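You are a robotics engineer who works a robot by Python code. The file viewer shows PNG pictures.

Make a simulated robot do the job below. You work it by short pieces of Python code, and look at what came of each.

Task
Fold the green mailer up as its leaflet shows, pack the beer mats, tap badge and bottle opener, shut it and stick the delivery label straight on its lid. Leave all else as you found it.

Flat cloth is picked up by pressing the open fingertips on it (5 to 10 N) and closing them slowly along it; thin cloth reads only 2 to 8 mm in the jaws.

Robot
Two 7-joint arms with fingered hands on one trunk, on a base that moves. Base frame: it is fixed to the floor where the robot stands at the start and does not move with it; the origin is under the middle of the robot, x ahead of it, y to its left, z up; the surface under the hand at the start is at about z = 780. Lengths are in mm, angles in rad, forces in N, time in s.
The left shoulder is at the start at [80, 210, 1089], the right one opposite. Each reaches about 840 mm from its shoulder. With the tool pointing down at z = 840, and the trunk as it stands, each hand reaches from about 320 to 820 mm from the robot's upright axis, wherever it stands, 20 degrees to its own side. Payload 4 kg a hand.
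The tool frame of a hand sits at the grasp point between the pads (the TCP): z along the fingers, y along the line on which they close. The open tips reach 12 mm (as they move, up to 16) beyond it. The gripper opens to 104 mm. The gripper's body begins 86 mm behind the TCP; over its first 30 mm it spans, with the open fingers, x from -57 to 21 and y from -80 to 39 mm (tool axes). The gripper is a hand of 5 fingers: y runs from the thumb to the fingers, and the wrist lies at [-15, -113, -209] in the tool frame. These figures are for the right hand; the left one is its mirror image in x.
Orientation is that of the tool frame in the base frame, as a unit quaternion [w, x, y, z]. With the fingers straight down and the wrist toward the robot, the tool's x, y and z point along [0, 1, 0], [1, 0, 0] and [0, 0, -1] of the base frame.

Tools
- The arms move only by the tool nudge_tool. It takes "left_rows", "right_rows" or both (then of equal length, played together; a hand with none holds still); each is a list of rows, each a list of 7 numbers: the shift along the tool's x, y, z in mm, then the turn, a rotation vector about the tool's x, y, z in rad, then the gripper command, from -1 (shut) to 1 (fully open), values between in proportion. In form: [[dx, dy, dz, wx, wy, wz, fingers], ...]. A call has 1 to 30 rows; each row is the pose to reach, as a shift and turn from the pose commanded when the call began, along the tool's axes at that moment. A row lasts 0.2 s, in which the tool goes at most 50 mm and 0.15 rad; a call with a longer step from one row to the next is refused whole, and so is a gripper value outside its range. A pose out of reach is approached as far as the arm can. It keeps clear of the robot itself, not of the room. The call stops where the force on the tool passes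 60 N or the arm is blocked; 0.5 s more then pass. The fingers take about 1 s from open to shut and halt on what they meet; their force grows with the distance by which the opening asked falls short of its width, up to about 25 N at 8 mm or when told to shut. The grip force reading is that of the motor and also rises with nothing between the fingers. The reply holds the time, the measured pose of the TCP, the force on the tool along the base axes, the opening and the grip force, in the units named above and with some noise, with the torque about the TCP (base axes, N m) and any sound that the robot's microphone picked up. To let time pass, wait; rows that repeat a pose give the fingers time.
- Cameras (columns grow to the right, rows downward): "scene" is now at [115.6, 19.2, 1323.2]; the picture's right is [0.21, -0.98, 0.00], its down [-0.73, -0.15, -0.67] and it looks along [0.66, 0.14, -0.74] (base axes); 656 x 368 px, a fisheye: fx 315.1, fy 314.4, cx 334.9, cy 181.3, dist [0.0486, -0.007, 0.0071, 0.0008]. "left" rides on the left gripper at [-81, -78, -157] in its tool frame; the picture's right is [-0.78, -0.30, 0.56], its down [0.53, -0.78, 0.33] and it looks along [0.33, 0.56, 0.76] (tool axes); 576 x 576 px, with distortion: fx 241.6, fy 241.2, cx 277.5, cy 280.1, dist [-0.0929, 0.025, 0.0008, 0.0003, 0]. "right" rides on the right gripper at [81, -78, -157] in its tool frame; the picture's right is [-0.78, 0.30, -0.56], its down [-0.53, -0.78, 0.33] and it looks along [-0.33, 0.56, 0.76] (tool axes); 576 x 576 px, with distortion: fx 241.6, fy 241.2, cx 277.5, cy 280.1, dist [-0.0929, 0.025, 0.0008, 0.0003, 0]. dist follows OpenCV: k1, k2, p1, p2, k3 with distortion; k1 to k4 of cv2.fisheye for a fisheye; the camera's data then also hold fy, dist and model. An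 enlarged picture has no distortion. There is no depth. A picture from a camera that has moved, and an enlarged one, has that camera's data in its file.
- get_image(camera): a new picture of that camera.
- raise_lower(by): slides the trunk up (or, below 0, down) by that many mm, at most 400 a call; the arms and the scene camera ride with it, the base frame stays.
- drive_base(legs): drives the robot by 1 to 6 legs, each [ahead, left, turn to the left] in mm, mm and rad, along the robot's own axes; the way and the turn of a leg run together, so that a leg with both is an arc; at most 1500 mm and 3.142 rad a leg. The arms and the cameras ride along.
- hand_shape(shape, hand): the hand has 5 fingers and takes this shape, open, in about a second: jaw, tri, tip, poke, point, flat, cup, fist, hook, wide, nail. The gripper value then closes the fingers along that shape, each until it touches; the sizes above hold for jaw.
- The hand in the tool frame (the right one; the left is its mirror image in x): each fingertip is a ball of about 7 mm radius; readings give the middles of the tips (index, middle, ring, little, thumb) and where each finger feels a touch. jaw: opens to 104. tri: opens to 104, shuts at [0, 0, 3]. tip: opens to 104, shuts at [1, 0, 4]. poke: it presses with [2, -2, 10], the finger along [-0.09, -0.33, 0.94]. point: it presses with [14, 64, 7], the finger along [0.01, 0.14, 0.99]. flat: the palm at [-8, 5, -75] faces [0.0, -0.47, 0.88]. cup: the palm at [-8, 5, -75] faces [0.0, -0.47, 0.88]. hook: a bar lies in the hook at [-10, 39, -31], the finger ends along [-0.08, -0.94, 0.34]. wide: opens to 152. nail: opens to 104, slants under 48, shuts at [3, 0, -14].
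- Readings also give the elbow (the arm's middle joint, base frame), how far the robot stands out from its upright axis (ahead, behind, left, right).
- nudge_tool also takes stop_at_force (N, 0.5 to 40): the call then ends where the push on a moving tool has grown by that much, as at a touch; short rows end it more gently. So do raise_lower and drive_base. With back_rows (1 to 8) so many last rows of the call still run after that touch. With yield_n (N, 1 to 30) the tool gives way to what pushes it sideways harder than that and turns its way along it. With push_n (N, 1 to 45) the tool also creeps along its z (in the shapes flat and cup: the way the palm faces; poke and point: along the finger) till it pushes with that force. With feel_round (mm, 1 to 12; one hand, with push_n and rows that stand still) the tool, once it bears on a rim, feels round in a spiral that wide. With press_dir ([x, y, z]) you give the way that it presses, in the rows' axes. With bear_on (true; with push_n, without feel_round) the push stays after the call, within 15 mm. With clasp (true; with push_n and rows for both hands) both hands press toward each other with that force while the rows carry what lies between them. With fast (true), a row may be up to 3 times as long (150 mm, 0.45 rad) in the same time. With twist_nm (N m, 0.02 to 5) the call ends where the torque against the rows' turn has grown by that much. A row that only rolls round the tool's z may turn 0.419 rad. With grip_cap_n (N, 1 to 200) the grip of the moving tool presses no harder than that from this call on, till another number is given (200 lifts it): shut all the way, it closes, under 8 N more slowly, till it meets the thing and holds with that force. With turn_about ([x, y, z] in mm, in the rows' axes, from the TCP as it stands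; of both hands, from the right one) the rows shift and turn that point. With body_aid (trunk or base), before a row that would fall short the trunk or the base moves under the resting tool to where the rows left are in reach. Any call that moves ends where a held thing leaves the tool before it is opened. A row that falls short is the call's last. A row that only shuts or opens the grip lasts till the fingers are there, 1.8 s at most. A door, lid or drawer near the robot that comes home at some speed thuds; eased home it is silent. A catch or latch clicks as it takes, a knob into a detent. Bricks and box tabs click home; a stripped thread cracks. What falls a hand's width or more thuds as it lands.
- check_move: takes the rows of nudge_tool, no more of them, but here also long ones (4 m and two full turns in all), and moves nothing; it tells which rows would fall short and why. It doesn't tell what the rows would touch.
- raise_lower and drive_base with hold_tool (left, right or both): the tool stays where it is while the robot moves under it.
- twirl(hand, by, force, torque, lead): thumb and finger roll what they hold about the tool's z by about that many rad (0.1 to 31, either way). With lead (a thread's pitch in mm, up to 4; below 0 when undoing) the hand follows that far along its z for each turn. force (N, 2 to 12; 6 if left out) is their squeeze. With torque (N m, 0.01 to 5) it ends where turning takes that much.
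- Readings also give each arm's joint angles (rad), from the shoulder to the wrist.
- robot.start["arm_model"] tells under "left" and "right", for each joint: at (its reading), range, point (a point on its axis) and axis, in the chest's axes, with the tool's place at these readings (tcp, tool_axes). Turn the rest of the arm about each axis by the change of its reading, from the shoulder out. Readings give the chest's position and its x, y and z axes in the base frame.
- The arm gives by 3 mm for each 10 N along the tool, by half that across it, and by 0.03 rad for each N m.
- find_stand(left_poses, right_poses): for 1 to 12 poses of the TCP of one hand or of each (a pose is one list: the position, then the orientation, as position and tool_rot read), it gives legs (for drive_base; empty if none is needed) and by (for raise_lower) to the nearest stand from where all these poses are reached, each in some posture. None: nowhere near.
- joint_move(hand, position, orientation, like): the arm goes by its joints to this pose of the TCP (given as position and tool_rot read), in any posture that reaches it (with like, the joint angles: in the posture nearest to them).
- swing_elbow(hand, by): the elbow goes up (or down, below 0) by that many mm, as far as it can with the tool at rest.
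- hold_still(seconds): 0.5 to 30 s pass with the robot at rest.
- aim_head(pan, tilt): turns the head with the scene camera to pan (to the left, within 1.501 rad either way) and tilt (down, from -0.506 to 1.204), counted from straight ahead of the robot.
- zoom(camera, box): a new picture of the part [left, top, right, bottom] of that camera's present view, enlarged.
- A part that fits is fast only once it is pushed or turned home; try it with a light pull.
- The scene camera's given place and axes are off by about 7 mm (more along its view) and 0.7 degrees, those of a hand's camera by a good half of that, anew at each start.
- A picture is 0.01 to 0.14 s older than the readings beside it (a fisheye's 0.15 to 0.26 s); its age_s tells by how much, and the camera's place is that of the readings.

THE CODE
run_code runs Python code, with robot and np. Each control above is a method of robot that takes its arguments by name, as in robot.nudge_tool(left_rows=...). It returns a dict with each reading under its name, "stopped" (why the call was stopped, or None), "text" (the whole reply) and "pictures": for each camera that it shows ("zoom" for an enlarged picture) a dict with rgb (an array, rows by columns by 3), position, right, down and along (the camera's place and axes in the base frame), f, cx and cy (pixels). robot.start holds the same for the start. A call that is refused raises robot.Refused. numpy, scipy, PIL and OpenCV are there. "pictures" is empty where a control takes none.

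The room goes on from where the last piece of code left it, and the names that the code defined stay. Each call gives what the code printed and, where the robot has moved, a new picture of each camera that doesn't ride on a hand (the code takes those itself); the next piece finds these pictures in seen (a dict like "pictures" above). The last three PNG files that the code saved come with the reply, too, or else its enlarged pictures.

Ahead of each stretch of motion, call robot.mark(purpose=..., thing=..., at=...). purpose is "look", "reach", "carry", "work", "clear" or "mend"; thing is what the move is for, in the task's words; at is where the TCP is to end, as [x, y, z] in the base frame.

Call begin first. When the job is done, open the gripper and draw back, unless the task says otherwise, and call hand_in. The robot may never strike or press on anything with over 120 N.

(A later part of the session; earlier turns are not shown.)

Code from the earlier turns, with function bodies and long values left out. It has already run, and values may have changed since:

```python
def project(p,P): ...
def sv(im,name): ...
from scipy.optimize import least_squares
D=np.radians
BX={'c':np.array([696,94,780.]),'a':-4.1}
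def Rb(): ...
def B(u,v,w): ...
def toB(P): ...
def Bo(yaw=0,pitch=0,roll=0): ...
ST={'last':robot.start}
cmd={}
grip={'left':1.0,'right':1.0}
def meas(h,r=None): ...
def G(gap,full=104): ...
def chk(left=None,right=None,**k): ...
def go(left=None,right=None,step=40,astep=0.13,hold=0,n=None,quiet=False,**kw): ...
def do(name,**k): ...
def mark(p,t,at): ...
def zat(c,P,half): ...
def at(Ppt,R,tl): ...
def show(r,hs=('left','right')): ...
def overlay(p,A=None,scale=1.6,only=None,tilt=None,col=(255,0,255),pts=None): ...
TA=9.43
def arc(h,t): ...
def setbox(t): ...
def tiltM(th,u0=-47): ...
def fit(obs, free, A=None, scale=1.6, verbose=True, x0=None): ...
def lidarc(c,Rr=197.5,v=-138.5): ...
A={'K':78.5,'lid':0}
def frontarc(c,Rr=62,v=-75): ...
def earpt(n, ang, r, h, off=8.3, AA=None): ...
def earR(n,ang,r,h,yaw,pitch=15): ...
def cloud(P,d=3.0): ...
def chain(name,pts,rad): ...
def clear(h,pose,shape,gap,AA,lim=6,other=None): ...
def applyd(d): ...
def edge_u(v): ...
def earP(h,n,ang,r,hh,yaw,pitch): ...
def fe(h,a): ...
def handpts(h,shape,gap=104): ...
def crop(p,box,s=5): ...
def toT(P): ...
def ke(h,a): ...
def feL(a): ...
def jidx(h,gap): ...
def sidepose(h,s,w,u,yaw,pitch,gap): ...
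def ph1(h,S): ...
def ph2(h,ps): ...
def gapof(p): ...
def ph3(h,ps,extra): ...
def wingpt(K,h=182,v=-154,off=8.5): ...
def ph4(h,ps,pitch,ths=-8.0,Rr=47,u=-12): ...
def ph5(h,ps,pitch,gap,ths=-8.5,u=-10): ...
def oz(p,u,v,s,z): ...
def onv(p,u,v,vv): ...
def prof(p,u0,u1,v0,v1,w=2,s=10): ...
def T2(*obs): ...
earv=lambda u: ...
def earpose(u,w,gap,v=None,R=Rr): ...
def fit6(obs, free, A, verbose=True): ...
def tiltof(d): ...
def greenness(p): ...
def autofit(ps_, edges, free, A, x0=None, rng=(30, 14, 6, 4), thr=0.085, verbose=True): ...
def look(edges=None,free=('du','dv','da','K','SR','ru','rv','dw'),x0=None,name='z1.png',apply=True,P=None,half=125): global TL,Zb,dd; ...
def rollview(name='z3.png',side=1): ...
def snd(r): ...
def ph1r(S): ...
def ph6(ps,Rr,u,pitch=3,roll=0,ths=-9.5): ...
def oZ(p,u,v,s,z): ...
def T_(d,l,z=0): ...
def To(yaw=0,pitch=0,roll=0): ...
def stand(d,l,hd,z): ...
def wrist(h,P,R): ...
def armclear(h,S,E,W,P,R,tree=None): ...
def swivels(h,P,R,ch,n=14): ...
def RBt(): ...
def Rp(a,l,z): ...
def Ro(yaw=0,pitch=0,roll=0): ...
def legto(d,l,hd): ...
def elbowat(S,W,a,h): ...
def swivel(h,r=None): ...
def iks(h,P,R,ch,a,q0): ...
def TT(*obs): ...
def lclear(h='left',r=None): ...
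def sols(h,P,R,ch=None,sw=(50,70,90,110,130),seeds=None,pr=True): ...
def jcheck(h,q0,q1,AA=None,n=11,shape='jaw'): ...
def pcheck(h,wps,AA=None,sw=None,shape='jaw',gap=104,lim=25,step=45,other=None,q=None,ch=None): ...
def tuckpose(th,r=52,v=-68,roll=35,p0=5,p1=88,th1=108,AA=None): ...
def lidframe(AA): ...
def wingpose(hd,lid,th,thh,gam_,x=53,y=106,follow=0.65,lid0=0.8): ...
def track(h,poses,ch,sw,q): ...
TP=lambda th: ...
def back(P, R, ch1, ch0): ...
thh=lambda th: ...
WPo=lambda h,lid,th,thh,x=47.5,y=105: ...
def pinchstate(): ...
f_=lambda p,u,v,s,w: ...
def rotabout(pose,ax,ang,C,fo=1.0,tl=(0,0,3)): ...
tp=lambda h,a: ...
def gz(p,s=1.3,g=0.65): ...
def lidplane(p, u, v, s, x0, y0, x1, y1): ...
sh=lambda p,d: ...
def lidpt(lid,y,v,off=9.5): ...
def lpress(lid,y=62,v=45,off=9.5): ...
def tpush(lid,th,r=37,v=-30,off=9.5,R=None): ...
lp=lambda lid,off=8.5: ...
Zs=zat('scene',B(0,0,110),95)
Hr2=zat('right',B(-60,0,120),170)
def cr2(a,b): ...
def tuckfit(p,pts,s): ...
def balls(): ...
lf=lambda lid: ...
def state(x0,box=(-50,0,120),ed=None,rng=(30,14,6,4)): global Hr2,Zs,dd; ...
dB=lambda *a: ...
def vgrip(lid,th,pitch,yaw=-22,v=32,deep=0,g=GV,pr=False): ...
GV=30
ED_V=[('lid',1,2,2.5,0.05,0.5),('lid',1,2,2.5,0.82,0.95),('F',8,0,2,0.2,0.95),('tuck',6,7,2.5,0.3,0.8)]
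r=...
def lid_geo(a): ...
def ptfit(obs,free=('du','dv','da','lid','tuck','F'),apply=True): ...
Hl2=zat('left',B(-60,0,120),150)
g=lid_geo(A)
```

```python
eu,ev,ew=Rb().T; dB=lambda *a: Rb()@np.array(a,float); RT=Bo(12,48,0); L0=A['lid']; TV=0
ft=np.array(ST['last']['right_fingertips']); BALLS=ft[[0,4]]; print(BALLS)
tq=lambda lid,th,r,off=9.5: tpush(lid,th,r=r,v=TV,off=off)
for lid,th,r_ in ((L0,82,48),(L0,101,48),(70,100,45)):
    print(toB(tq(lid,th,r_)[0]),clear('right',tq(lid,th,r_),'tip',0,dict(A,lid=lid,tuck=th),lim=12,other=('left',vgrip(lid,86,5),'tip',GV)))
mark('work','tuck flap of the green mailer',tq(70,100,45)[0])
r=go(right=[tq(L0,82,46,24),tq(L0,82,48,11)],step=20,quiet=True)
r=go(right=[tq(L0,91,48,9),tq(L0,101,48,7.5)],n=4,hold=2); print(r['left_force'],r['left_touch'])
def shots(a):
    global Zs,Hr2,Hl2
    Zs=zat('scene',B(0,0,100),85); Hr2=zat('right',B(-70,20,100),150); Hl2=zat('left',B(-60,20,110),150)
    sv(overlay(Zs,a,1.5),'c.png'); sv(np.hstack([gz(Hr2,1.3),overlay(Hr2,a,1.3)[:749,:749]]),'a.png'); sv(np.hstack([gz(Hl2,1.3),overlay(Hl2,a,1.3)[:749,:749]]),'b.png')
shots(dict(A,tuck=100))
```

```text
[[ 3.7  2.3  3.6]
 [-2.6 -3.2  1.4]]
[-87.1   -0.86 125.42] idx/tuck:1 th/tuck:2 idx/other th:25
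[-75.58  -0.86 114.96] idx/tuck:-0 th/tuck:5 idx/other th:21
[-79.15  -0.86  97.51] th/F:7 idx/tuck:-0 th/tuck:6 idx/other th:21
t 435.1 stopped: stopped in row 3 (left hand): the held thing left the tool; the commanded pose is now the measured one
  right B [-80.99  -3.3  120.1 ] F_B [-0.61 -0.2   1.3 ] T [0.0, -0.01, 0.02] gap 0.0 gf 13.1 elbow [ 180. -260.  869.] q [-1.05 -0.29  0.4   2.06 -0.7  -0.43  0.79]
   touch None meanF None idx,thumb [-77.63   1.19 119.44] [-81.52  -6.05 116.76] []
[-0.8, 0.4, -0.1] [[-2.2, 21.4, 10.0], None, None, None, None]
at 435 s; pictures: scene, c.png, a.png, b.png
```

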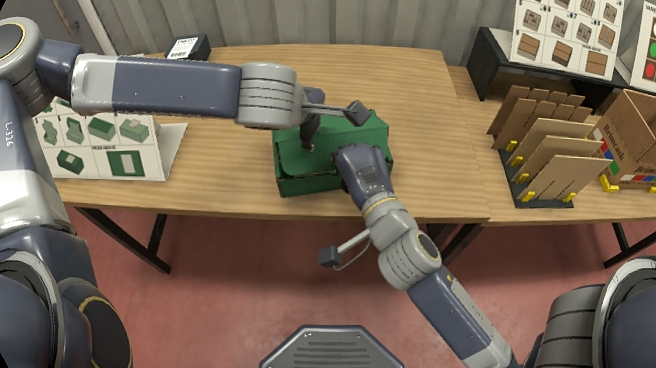

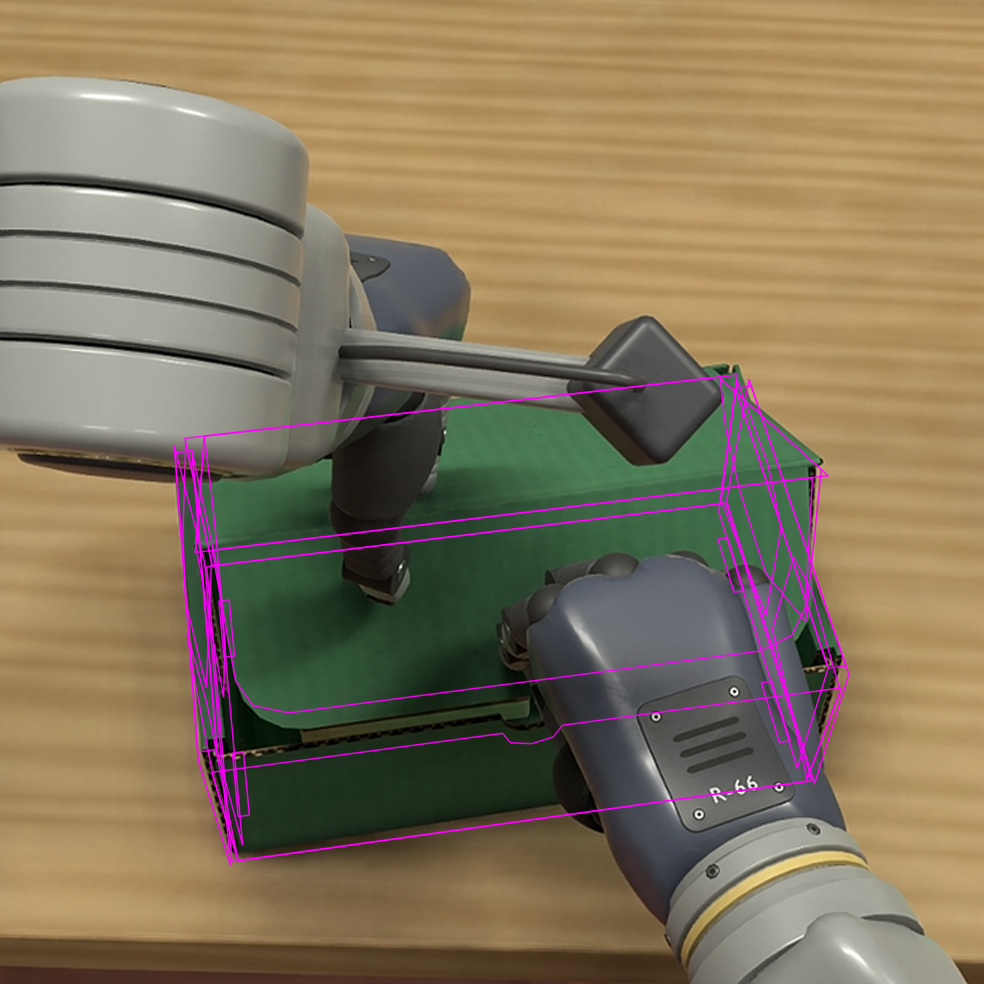

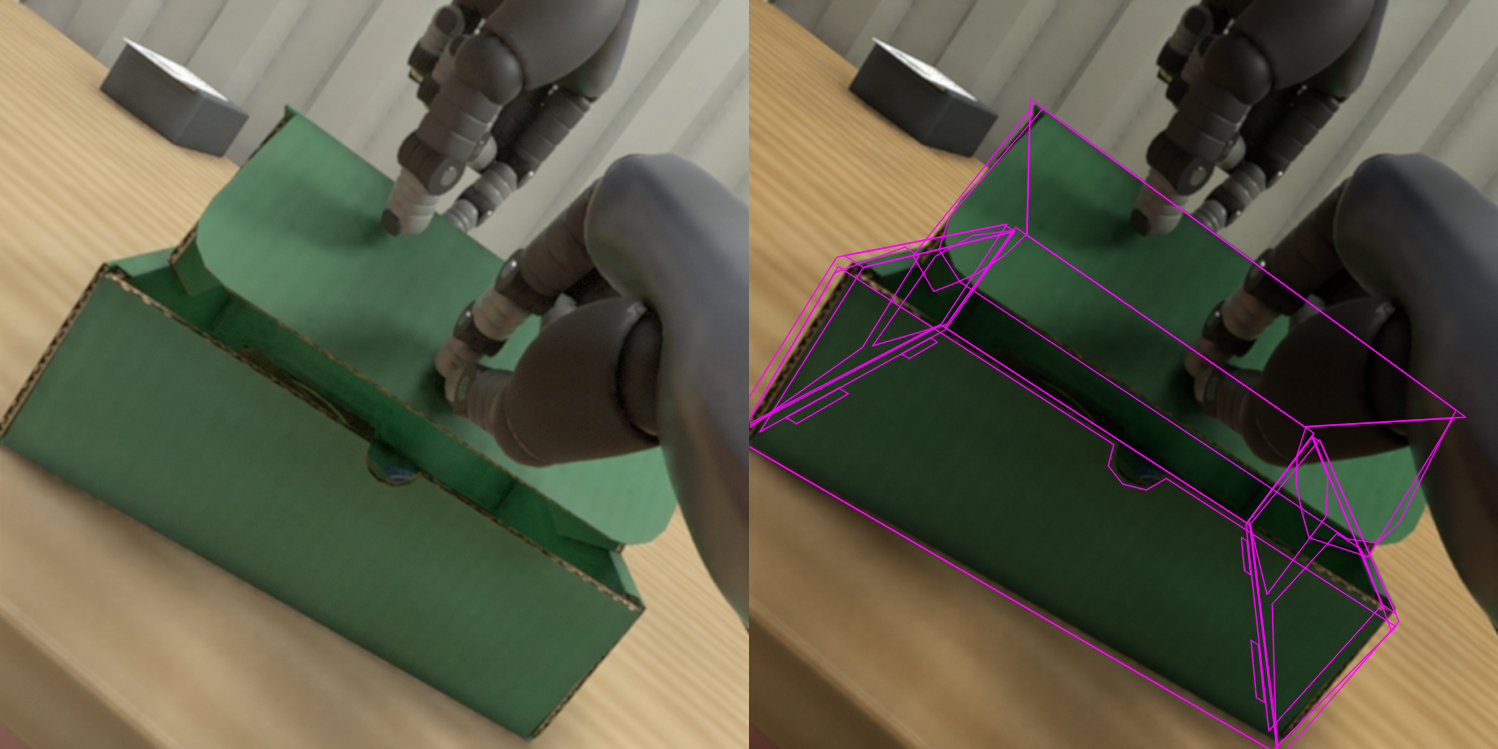

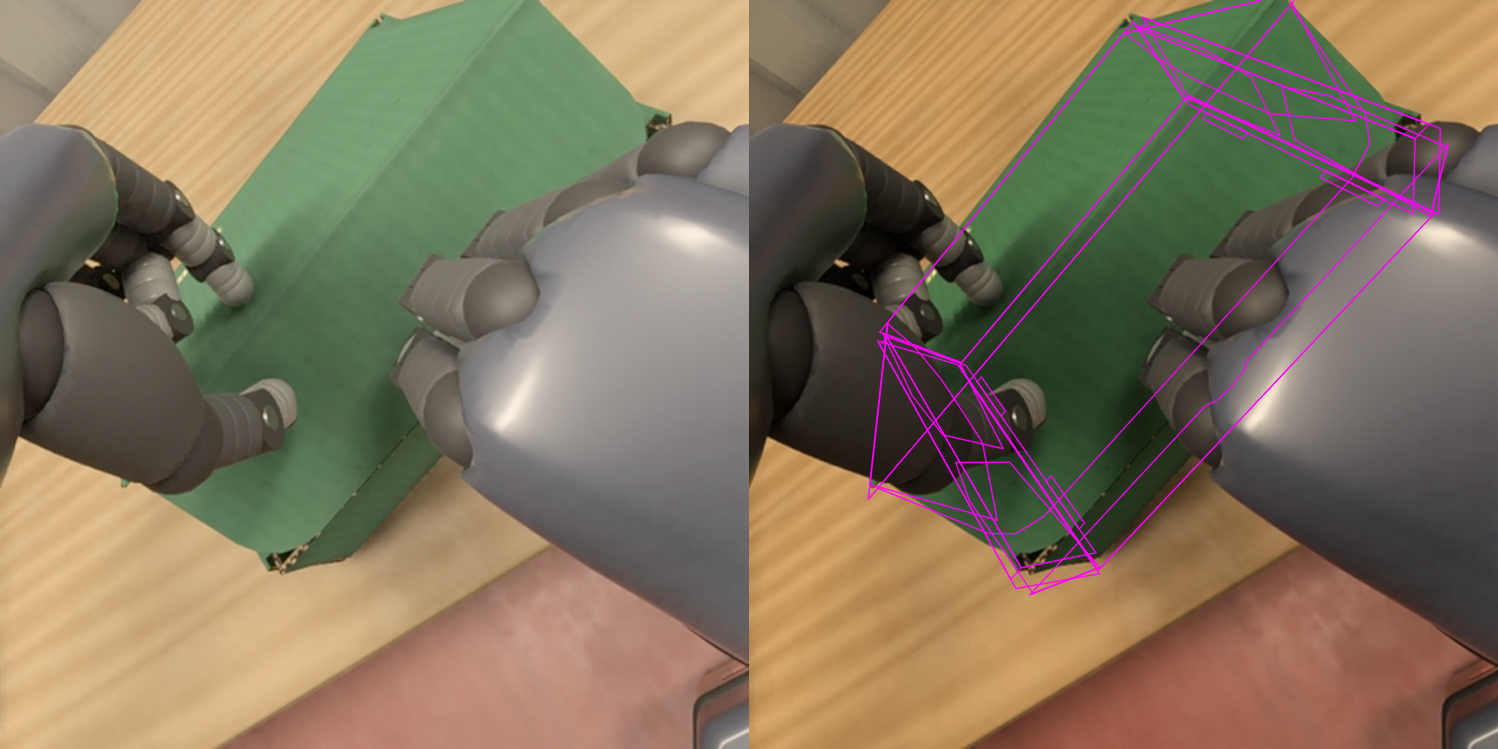

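```python
ptfit([(Zs,1.5,'rR',(823,461)),(Zs,1.5,'tip',(295,729)),(Zs,1.5,'tip',(500,700)),(Zs,1.5,'ft',(260,752)),(Zs,1.5,'ft',(480,724)),(Zs,1.5,'bL',(238,853)),(Zs,1.5,'bR',(812,770)),
       (Hr2,1.3,'rL',(287,105)),(Hr2,1.3,'tip',(240,298)),(Hr2,1.3,'tip',(600,535)),(Hr2,1.3,'bL',(1,439)),(Hr2,1.3,'bR',(530,739)),(Hr2,1.3,'ft',(600,580)),(Hr2,1.3,'ft',(150,300))])
g=lid_geo(A); print(g['tip'][0],g['ft'][0]); balls(); print(toB(cmd['left'][0]),toB(cmd['right'][0]))
RL=Bo(-35,-5); LB=np.array([[-1.5,4,4.4],[0.9,-5.2,2.1]])
def lpress(lid,y=58,v=12,off=9.5):
    h,ey,en=lidframe(dict(A,lid=lid)); n_=-Rb()@en; mid=LB.mean(0); ext=min(((b-mid)@RL.T)@n_ for b in LB)
    return at(lidpt(lid,y,v,off)-ext*n_,RL,mid),RL
L0=A['lid']; Pl,Rl=meas('left')
LM=[(Pl+dB(3,0,16),Rl,G(24)),(lpress(L0,y=105,v=25,off=28)[0],Bo(-29,-2),G(8)),lpress(L0,off=18)+(-1.,)]
pcheck('left',LM+[lpress(L0)],shape='tip',gap=10,lim=8,step=25,other=('right',meas('right'),'tip',0)); chk(left=LM+[lpress(L0),lpress(93)])
```

```text
{'du': 8.6, 'dv': -1.6, 'da': 0.9, 'lid': 64.0, 'tuck': 84.0, 'F': 84.0} [ 1.7 -0.1  0.1  0.4 -0.6  1.  -0.3 -0.2  0.8 -2.2  0.3  1.8  0.1  0.4 -2.7 -1.7  0.4  0.3 -1.9  1.2]
[-89.98  80.    95.97] [-85.69 100.    77.58]
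left 0 [-28.8   30.19 150.62] y 131.1 off 10.1
left 4 [-70.68  47.22 149.72] y 167.2 off -11.2
right 0 [-86.17   4.14 119.44] r 46.6 off 11.7
right 4 [-90.18  -3.04 116.76] r 51.1 off 13.4
[-49.32  37.54 154.81] [-89.6  -0.3 120.1]
[-41.  37. 168.] [ 0.48  1.87 -1.81  1.86  1.09 -1.05  1.41] 1 [315, 312, 326] fa/lid 192 th/lid:6 th/tuck:6
[-21.  32. 163.] [ 0.46  1.86 -1.82  1.76  1.17 -0.98  1.26] 0 [311, 303, 324] fa/lid 181 
[ -1.  26. 158.] [ 0.44  1.84 -1.84  1.64  1.27 -0.92  1.09] 0 [305, 292, 324] fa/lid 173 
[ 15.  21. 147.] [ 0.41  1.81 -1.87  1.54  1.34 -0.88  0.95] 0 [297, 280, 324] fa/lid 161 
[ 31.  15. 133.] [ 0.37  1.78 -1.9   1.44  1.4  -0.84  0.82] 0 [289, 269, 314] fa/lid 149 
[ 36.  12. 118.] [ 0.35  1.75 -1.92  1.39  1.42 -0.81  0.76] 0 [282, 261, 309] fa/lid 136 idx/lid:3 th/lid:-2
every row is in reach
left fingertips at the last pose, as now bent (base frame): [[671.0, 149.0, 865.0], [652.0, 163.0, 918.0], [654.0, 179.0, 928.0], [656.0, 191.0, 934.0], [628.0, 160.0, 870.0]]
at 435 s; pictures: scene
```

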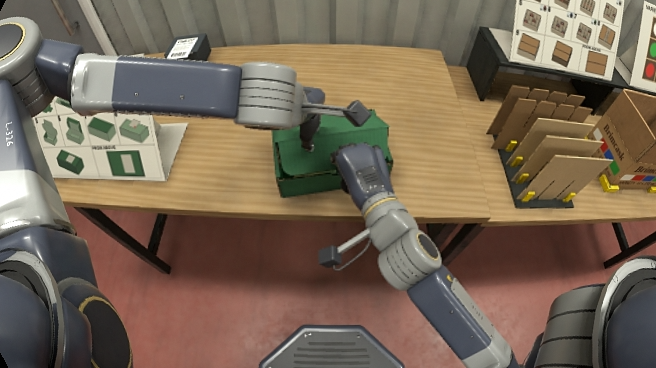

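```python
mark('mend','lid of the green mailer',lpress(L0)[0])
LM=[(Pl+dB(3,0,17),Rl,G(24)),(lpress(L0,y=105,v=25,off=27)[0],Bo(-29,-2),G(6)),lpress(L0,off=17)+(-1.,),lpress(L0,off=9.0)+(-1.,)]
r=go(left=LM,step=24,hold=2); print(r['right_force'],r['right_touch'])
shots(A); balls()
```

```text
t 437.2 stopped: 
  left B [ 34.48  15.04 114.8 ] F_B [-1.83  1.37  2.9 ] T [0.02, 0.02, 0.03] gap 18.4 gf 12.2 elbow [ 386.  422. 1199.] q [ 0.36  1.69 -1.86  1.41  1.35 -0.87  0.77]
   touch [[-3.6, 3.8, 6.9], None, None, None, [3.5, -7.3, 7.9]] meanF [-0.89  1.01  1.76] idx,thumb [ 38.64   9.69 114.1 ] [ 27.62  18.12 115.26] []
Traceback (most recent call last):
  File "code218", line 3, in <module>
    r=go(left=LM,step=24,hold=2); print(r['right_force'],r['right_touch'])
                                                         ~^^^^^^^^^^^^^^^
KeyError: 'right_touch'
at 437 s; pictures: scene
```

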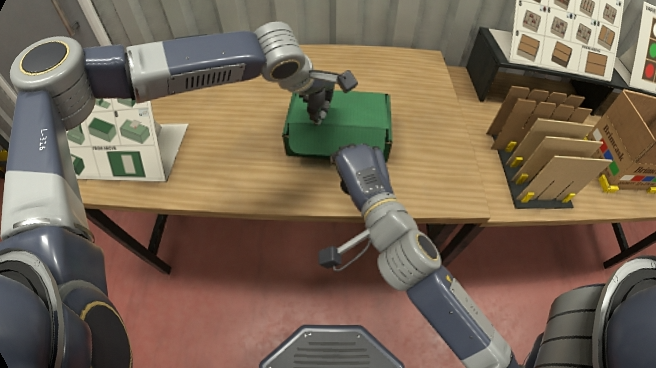

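```python
Zs=zat('scene',B(70,0,90),75); Hr2=zat('right',B(30,0,90),130); Hl2=zat('left',B(40,0,100),170)
sv(gz(Zs,1.5),'c.png'); sv(gz(Hr2,1.5),'a.png'); sv(gz(Hl2,1.4),'b.png'); print(ST['last']['text'])
```

```text
t: 437.2
left_position: [660.6, 160.0, 894.8]
left_tool_rot: [-0.037, 0.784, 0.619, -0.026]
left_force: [-2.2, 0.6, 2.9]
left_mean force: [-1.2, 0.61, 1.76]
left_torque: [0.02, 0.02, 0.03]
left_finger_gap: 18.4
left_grasp_force: 12.2
left_shape: tip
left_fingertips: [[-2.0, 6.5, 0.1], [8.7, -2.2, -57.5], [24.2, -4.7, -64.5], [37.1, -6.6, -68.8], [-1.4, -7.4, 0.2]]
left_touch: [[-3.6, 3.8, 6.9], -, -, -, [3.5, -7.3, 7.9]]
left_joint angles: [0.365, 1.693, -1.862, 1.408, 1.347, -0.869, 0.771]
left_elbow: [386.1, 421.7, 1198.9]
right_position: [551.0, 100.5, 899.7]
right_tool_rot: [0.195, 0.44, 0.799, 0.36]
right_force: [0.6, -0.1, -0.5]
right_mean force: [0.22, 0.42, 0.08]
right_torque: [0.0, 0.02, -0.02]
right_finger_gap: 0.0
right_grasp_force: 12.0
right_shape: tip
right_fingertips: [[3.7, 2.3, 3.6], [-9.6, -2.3, -60.2], [-26.5, -3.9, -65.3], [-37.2, -6.3, -69.5], [-2.6, -3.2, 1.4]]
right_joint angles: [-1.045, -0.288, 0.391, 2.053, -0.712, -0.426, 0.808]
right_elbow: [178.9, -259.4, 873.1]
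left joints allow a turn about the tool's z of: [1.745, -2.094]
trunk travel left (down, up): [-528.0, 312.0]
robot x, y, heading: [101.5, 26.9, 0.183]
stands out: [628.0, 270.0, 407.0, 365.0]
chest position: [105.7, 26.6, 1154.8]
chest axes: [[0.983, 0.1836, -0.0018], [-0.1836, 0.983, -0.0001], [0.0018, 0.0004, 1.0]]
head pan, tilt: [0.0, 1.0]
at 437 s; pictures: c.png, a.png, b.png
```

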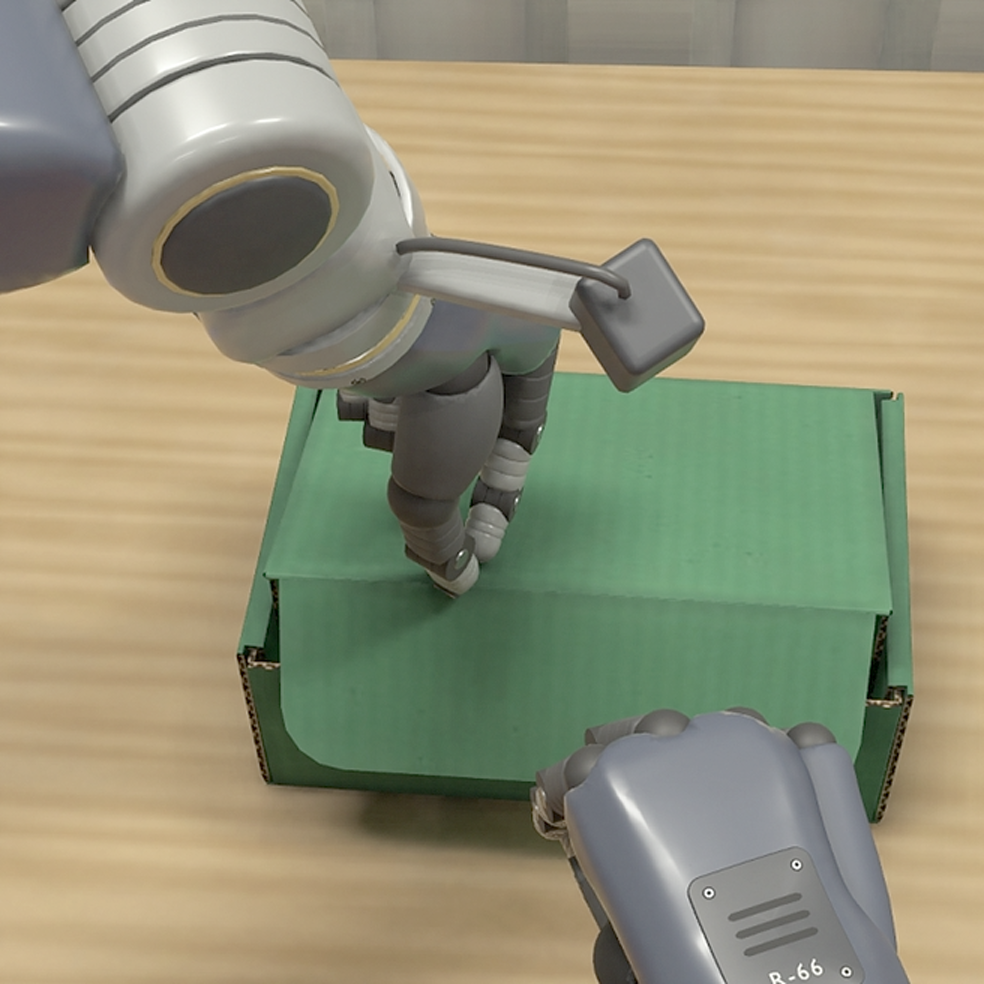

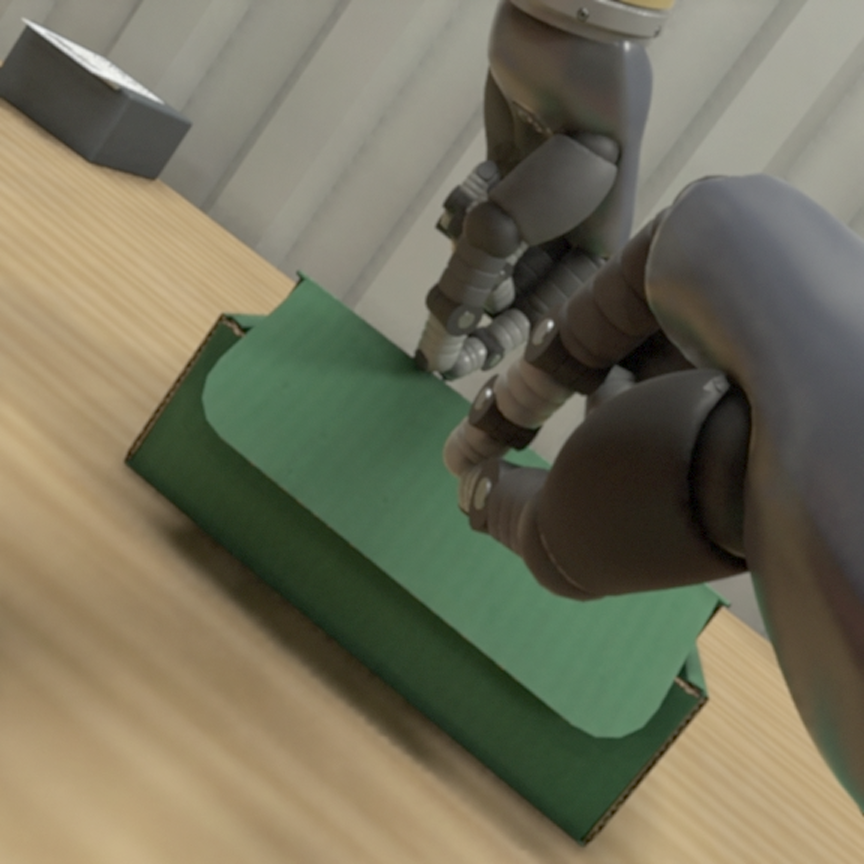

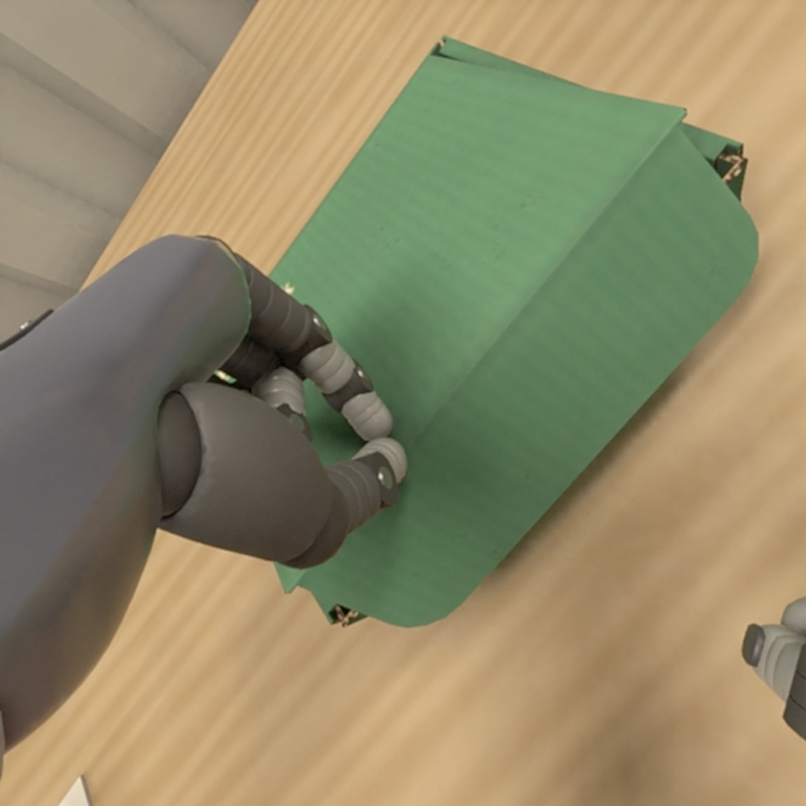

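```python
applyd({'du':95,'dv':-20,'da':-14}); A.update(lid=81,tuck=70)
ptfit([(Zs,1.5,'rL',(266,574)),(Zs,1.5,'rR',(892,613)),(Zs,1.5,'tip',(335,768)),(Zs,1.5,'tip',(500,779)),(Zs,1.5,'ft',(262,663)),(Zs,1.5,'ft',(885,702)),(Zs,1.5,'bL',(265,782)),(Zs,1.5,'bR',(881,822)),
       (Hr2,1.5,'rL',(298,272)),(Hr2,1.5,'rR',(730,605)),(Hr2,1.5,'tip',(230,447)),(Hr2,1.5,'tip',(580,725)),(Hr2,1.5,'bL',(126,461)),(Hr2,1.5,'bR',(586,844)),(Hr2,1.5,'ft',(240,330)),(Hr2,1.5,'ft',(690,688))])
print(toT(BX['c']),BX['a']-TA); balls(); sv(overlay(Zs,A,1.5),'c.png')
eu,ev,ew=Rb().T; dB=lambda *a: Rb()@np.array(a,float)
c,h=RBt(); print(toT(c),np.degrees(h)-TA,swivel('left'),swivel('right'))
def vg2(lid,th,y=126,r=42,yaw=-20,v=15,di=0,dt=0):
    h,ey,en=lidframe(dict(A,lid=lid)); top=h+149.5*ey; d=ey*np.cos(D(th))+en*np.sin(D(th)); no=ey*np.sin(D(th))-en*np.cos(D(th))
    I=h+y*ey-(9.5-di)*en; T=top+r*d+(9.5-dt)*no; e=I-T; p=np.degrees(np.arctan2(e[2],e[0]/np.cos(D(yaw)))); s=np.hypot(e[2],e[0]/np.cos(D(yaw)))
    R=Bo(yaw,p); C=(I+T)/2; C[1]=v; return at(B(*C),R,(-1,-0.5,3)),R,G(s-14),round(p),round(s-14)
for lid,th in ((50,70),(60,74),(62,98),(72,96)):
    o=vg2(lid,th); print(lid,th,toB(o[0]),o[3:],clear('left',o[:2],'tip',o[4],dict(A,lid=lid,tuck=th),lim=8))
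RB_=Bo(85,0,-8); PS=B(92.5,5,62)
print(clear('right',(PS,RB_),'tip',85,dict(A,lid=50),lim=20,other=('left',vg2(62,98)[:2],'tip',50)))
for d_ in (-400,-330,-280):
    ch=stand(d_,2,1,1155); print('d',d_)
    sols('right',PS,RB_,ch=ch,sw=(90,120,150),seeds=[[0.3,1.2,-1.3,1.0,1.2,-1.0,-0.8]])
    sols('left',*vg2(62,98)[:2],ch=ch,sw=(70,100,130),seeds=[[0.5,1.5,-1.9,1.7,0.8,-0.7,1.2]])
```

```text
{'du': -8.5, 'dv': -20.5, 'da': -0.7, 'lid': 83.2, 'tuck': 64.7, 'F': 84.5} [ 1.6 -0.8  1.6 -1.2  0.2  0.3 -0.4 -0.2  1.6  0.3  0.8  0.1 -0.5  0.4 -2.2  0.5  1.8 -1.2 -2.4 -0.8 -1.5  0.6  0.5  0.6]
[227.92   0.14   0.  ] -2.599999999999995
left 0 [-53.81  35.02 114.1 ] y 138.8 off 12.3
left 4 [-66.6   40.38 115.26] y 151.6 off 11.2
right 0 [-172.88   -1.75  119.05] r 49.1 off 95.6
right 4 [-174.94   -9.71  116.37] r 52.4 off 95.7
[-402.78    2.22 -780.  ] 1.0551276508940646 72 171
50 70 [-36.55  15.79 173.42] (1, 56) idx/lid:0 th/tuck:2
60 74 [-50.75  16.   150.19] (13, 55) idx/lid:0 th/tuck:2
62 98 [-47.92  16.3  138.72] (30, 48) idx/lid:1 mid/lid:8 mid/tuck:8 th/tuck:2
72 96 [-57.1   16.44 115.77] (38, 48) idx/lid:1 mid/lid:7 mid/tuck:7 th/tuck:2
idx/K:-3 mid/K:15 th/K:-4 idx/lid:-3 mid/lid:15 th/lid:-5 cam/lid:6 cam/tuck:6
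d -400
  sw 70 [ 0.48  1.61 -2.04  1.73  0.08 -0.75  1.84] margin 0.53 [269, 258, 314]
  sw 100 [ 0.6   1.23 -1.71  1.73  0.14 -0.8   1.27] margin 0.84 [240, 236, 314]
  sw 130 [ 0.58  0.84 -1.36  1.73  0.16 -0.86  0.74] margin 0.84 [238, 241, 314]
d -330
  sw 90 [ 0.16  1.39 -1.63  0.63  2.05 -0.95 -1.2 ] margin 0.6 [654, 478, 367]
  sw 120 [ 0.13  1.23 -1.12  0.63  1.53 -1.11 -1.16] margin 0.6 [639, 478, 367]
  sw 150 [ 0.01  1.11 -0.58  0.63  1.05 -1.26 -1.21] margin 0.6 [600, 478, 367]
  sw 70 [ 0.51  1.63 -2.08  1.98  0.01 -0.96  1.91] margin 0.49 [215, 217, 314]
  sw 100 [ 0.67  1.22 -1.82  1.98  0.02 -0.97  1.38] margin 0.59 [189, 192, 314]
  sw 130 [ 0.73  0.79 -1.56  1.98  0.02 -0.98  0.85] margin 0.59 [195, 200, 314]
d -280
  sw 90 [ 0.32  1.39 -1.67  0.98  1.92 -0.86 -0.99] margin 0.77 [680, 478, 367]
  sw 120 [ 0.29  1.15 -1.2   0.98  1.43 -1.1  -0.96] margin 0.91 [667, 478, 367]
  sw 150 [ 0.11  0.95 -0.65  0.98  1.   -1.33 -1.05] margin 0.68 [616, 478, 367]
  sw 70 [ 0.5   1.63 -2.13  2.13 -0.03 -1.13  1.96] margin 0.44 [174, 179, 314]
  sw 100 [ 0.7   1.21 -1.91  2.13 -0.07 -1.11  1.46] margin 0.44 [150, 155, 314]
  sw 130 [ 0.83  0.77 -1.73  2.13 -0.09 -1.07  0.94] margin 0.44 [164, 169, 314]
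at 437 s; pictures: c.png
```

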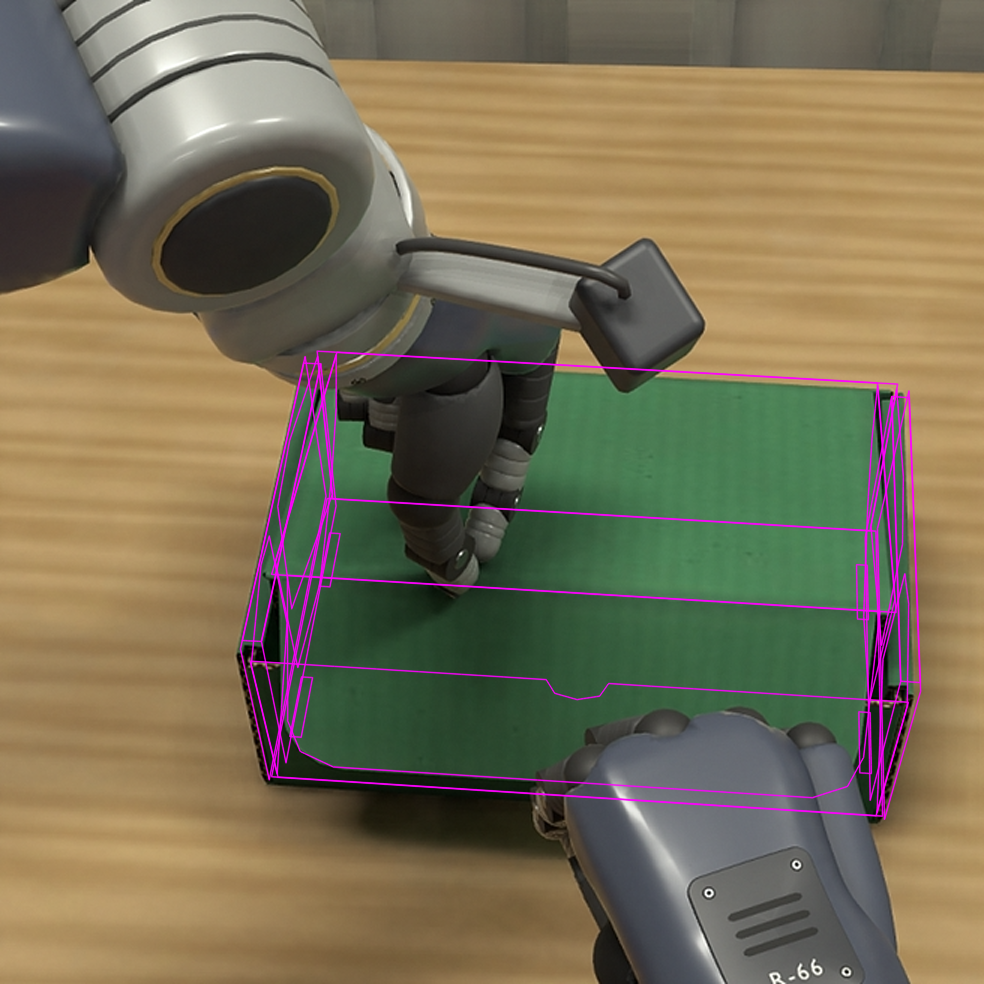

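```python
A['K']=88.5; A['lid']-=1.7+0.0; A['tuck']=65
RB_=Bo(85,0,6); 
print(clear('right',(B(92,5,62),RB_),'tip',85,dict(A,lid=50),lim=25,other=('left',vg2(62,98)[:2],'tip',50)))
RLq=Bo(-20,0)
def idxon(lid,y,off,g,R=RLq,v=8): return at(lidpt(lid,y,v,off),R,(-2,g/2+6.5,4)),R,G(g)
hov=vg2(47,65,di=-5,dt=-9); print(toB(hov[0]),hov[3:])
LM=[idxon(80,136,10,14,Bo(-31,-4),v=32),idxon(72,128,10,40,Bo(-26,-2),v=24),idxon(60,126,10,56,v=14),hov[:3]]
RM=[(B(-170,-50,160),Bo(25,38),G(10)),(B(-120,-160,225),Bo(55,15),G(50)),(B(-50,-165,235),Bo(80,4,4),G(85))]
pcheck('right',RM,shape='tip',gap=60,sw=160,other=('left',hov[:2],'tip',56),AA=dict(A,lid=55))
chk(left=LM,right=RM)
```

```text
idx/K:3 mid/K:21 th/K:1 idx/lid:3 mid/lid:21 th/lid:1
[-36.46  15.65 183.93] (-6, 64)
[-172.  -36.  147.] [-1.53 -0.35  0.92  2.19 -0.3  -0.7   0.56] 1 [762, 575, 421] fa/lid 238 
[-163.  -65.  169.] [-1.79 -0.32  1.43  2.25  0.21 -0.92  0.14] 1 [760, 608, 445] fa/lid 243 
[-150.  -95.  186.] [-2.2  -0.4   2.1   2.19  0.64 -1.2  -0.16] 1 [747, 641, 467] fa/lid 250 
[-136. -124.  204.] [-2.4  -0.58  2.46  2.04  0.92 -1.44 -0.3 ] 1 [742, 670, 489] fa/lid 264 
[-123. -154.  221.] [-2.48 -0.76  2.62  1.85  1.1  -1.64 -0.41] 1 [743, 694, 513] fa/lid 274 
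[-100. -161.  228.] [-2.57 -0.91  2.69  1.61  1.18 -1.75 -0.56] 0 [738, 694, 515] fa/lid 265 
[ -75. -163.  231.] [-2.67 -1.05  2.74  1.35  1.2  -1.83 -0.73] 0 [727, 687, 513] fa/lid 252 
[ -50. -165.  235.] [-2.76 -1.2   2.77  1.05  1.18 -1.91 -0.93] 1 [713, 678, 509] fa/lid 242 
every row is in reach
left fingertips at the last pose, as now bent (base frame): [[690.0, 137.0, 962.0], [690.0, 148.0, 1020.0], [692.0, 164.0, 1027.0], [694.0, 176.0, 1032.0], [676.0, 141.0, 963.0]]
right fingertips at the last pose, as now bent (base frame): [[689.0, -39.0, 1012.0], [706.0, -49.0, 1073.0], [723.0, -51.0, 1078.0], [735.0, -54.0, 1082.0], [696.0, -45.0, 1013.0]]
at 437 s; pictures: scene
```

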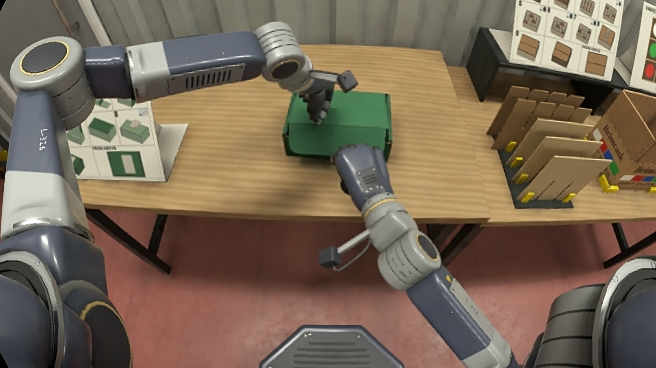

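```python
grip['left']=G(14); grip['right']=G(0)
mark('mend','lid of the green mailer',hov[0])
r=go(left=LM,right=RM,step=34,astep=0.14)
if not r['stopped']:
    r=do('drive_base',legs=[legto(-270,0,-1.0)],hold_tool='left'); print(r['stopped'],snd(r)); show(r,['left','right'])
    c,h=RBt(); print(toT(c),np.degrees(h)-TA,swivel('left'),swivel('right'))
Zs=zat('scene',B(0,0,100),105); Hr2=zat('right',B(20,0,100),200); Hl2=zat('left',B(-20,0,120),190)
A['lid']=55; sv(overlay(Zs,A,1.5),'c.png'); sv(overlay(Hr2,A,1.5),'a.png'); sv(overlay(Hl2,A,1.4),'b.png')
```

```text
t 440.7 stopped: 
  left B [-36.18  15.93 181.7 ] F_B [-0.07 -0.6   0.  ] T [0.0, -0.02, 0.0] gap 64.6 gf 0.0 elbow [ 394.  394. 1219.] q [ 0.27  1.78 -1.75  1.26  1.52 -1.02  0.64]
   touch None meanF None idx,thumb [ -0.15   3.02 173.22] [-73.78  29.46 183.43] []
  right B [ -49.89 -165.02  234.5 ] F_B [ 0.4  -0.05  0.  ] T [-0.03, 0.0, -0.01] gap 87.4 gf 0.1 elbow [ 486. -193. 1018.] q [ 0.28  1.17 -0.16  1.07  1.   -2.01 -0.96]
   touch None meanF None idx,thumb [ -41.75 -115.82  234.02] [ -58.28 -214.47  227.93] []
None []
t 443.3 stopped: 
  left B [-35.68  15.87 182.2 ] F_B [0.19 0.78 0.5 ] T [0.0, -0.02, -0.02] gap 64.6 gf 0.0 elbow [ 465.  433. 1249.] q [ 0.43  1.89 -1.75  1.68  1.42 -1.03  0.97]
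   touch None meanF None idx,thumb [  0.36   2.96 173.76] [-73.29  29.4  183.88] []
  right B [  36.15 -175.73  234.7 ] F_B [-0.43  0.66 -0.1 ] T [-0.03, -0.03, -0.01] gap 87.4 gf 0.0 elbow [ 568. -192. 1017.] q [ 0.28  1.16 -0.16  1.07  1.   -2.01 -0.96]
   touch None meanF None idx,thumb [  45.67 -126.78  234.28] [  26.38 -224.92  228.08] []
   {'cut short': 'leg 1'}
[-308.3   -0.8 -780. ] -0.2053794983937447 70 171
at 443 s; pictures: scene, c.png, a.png, b.png
```

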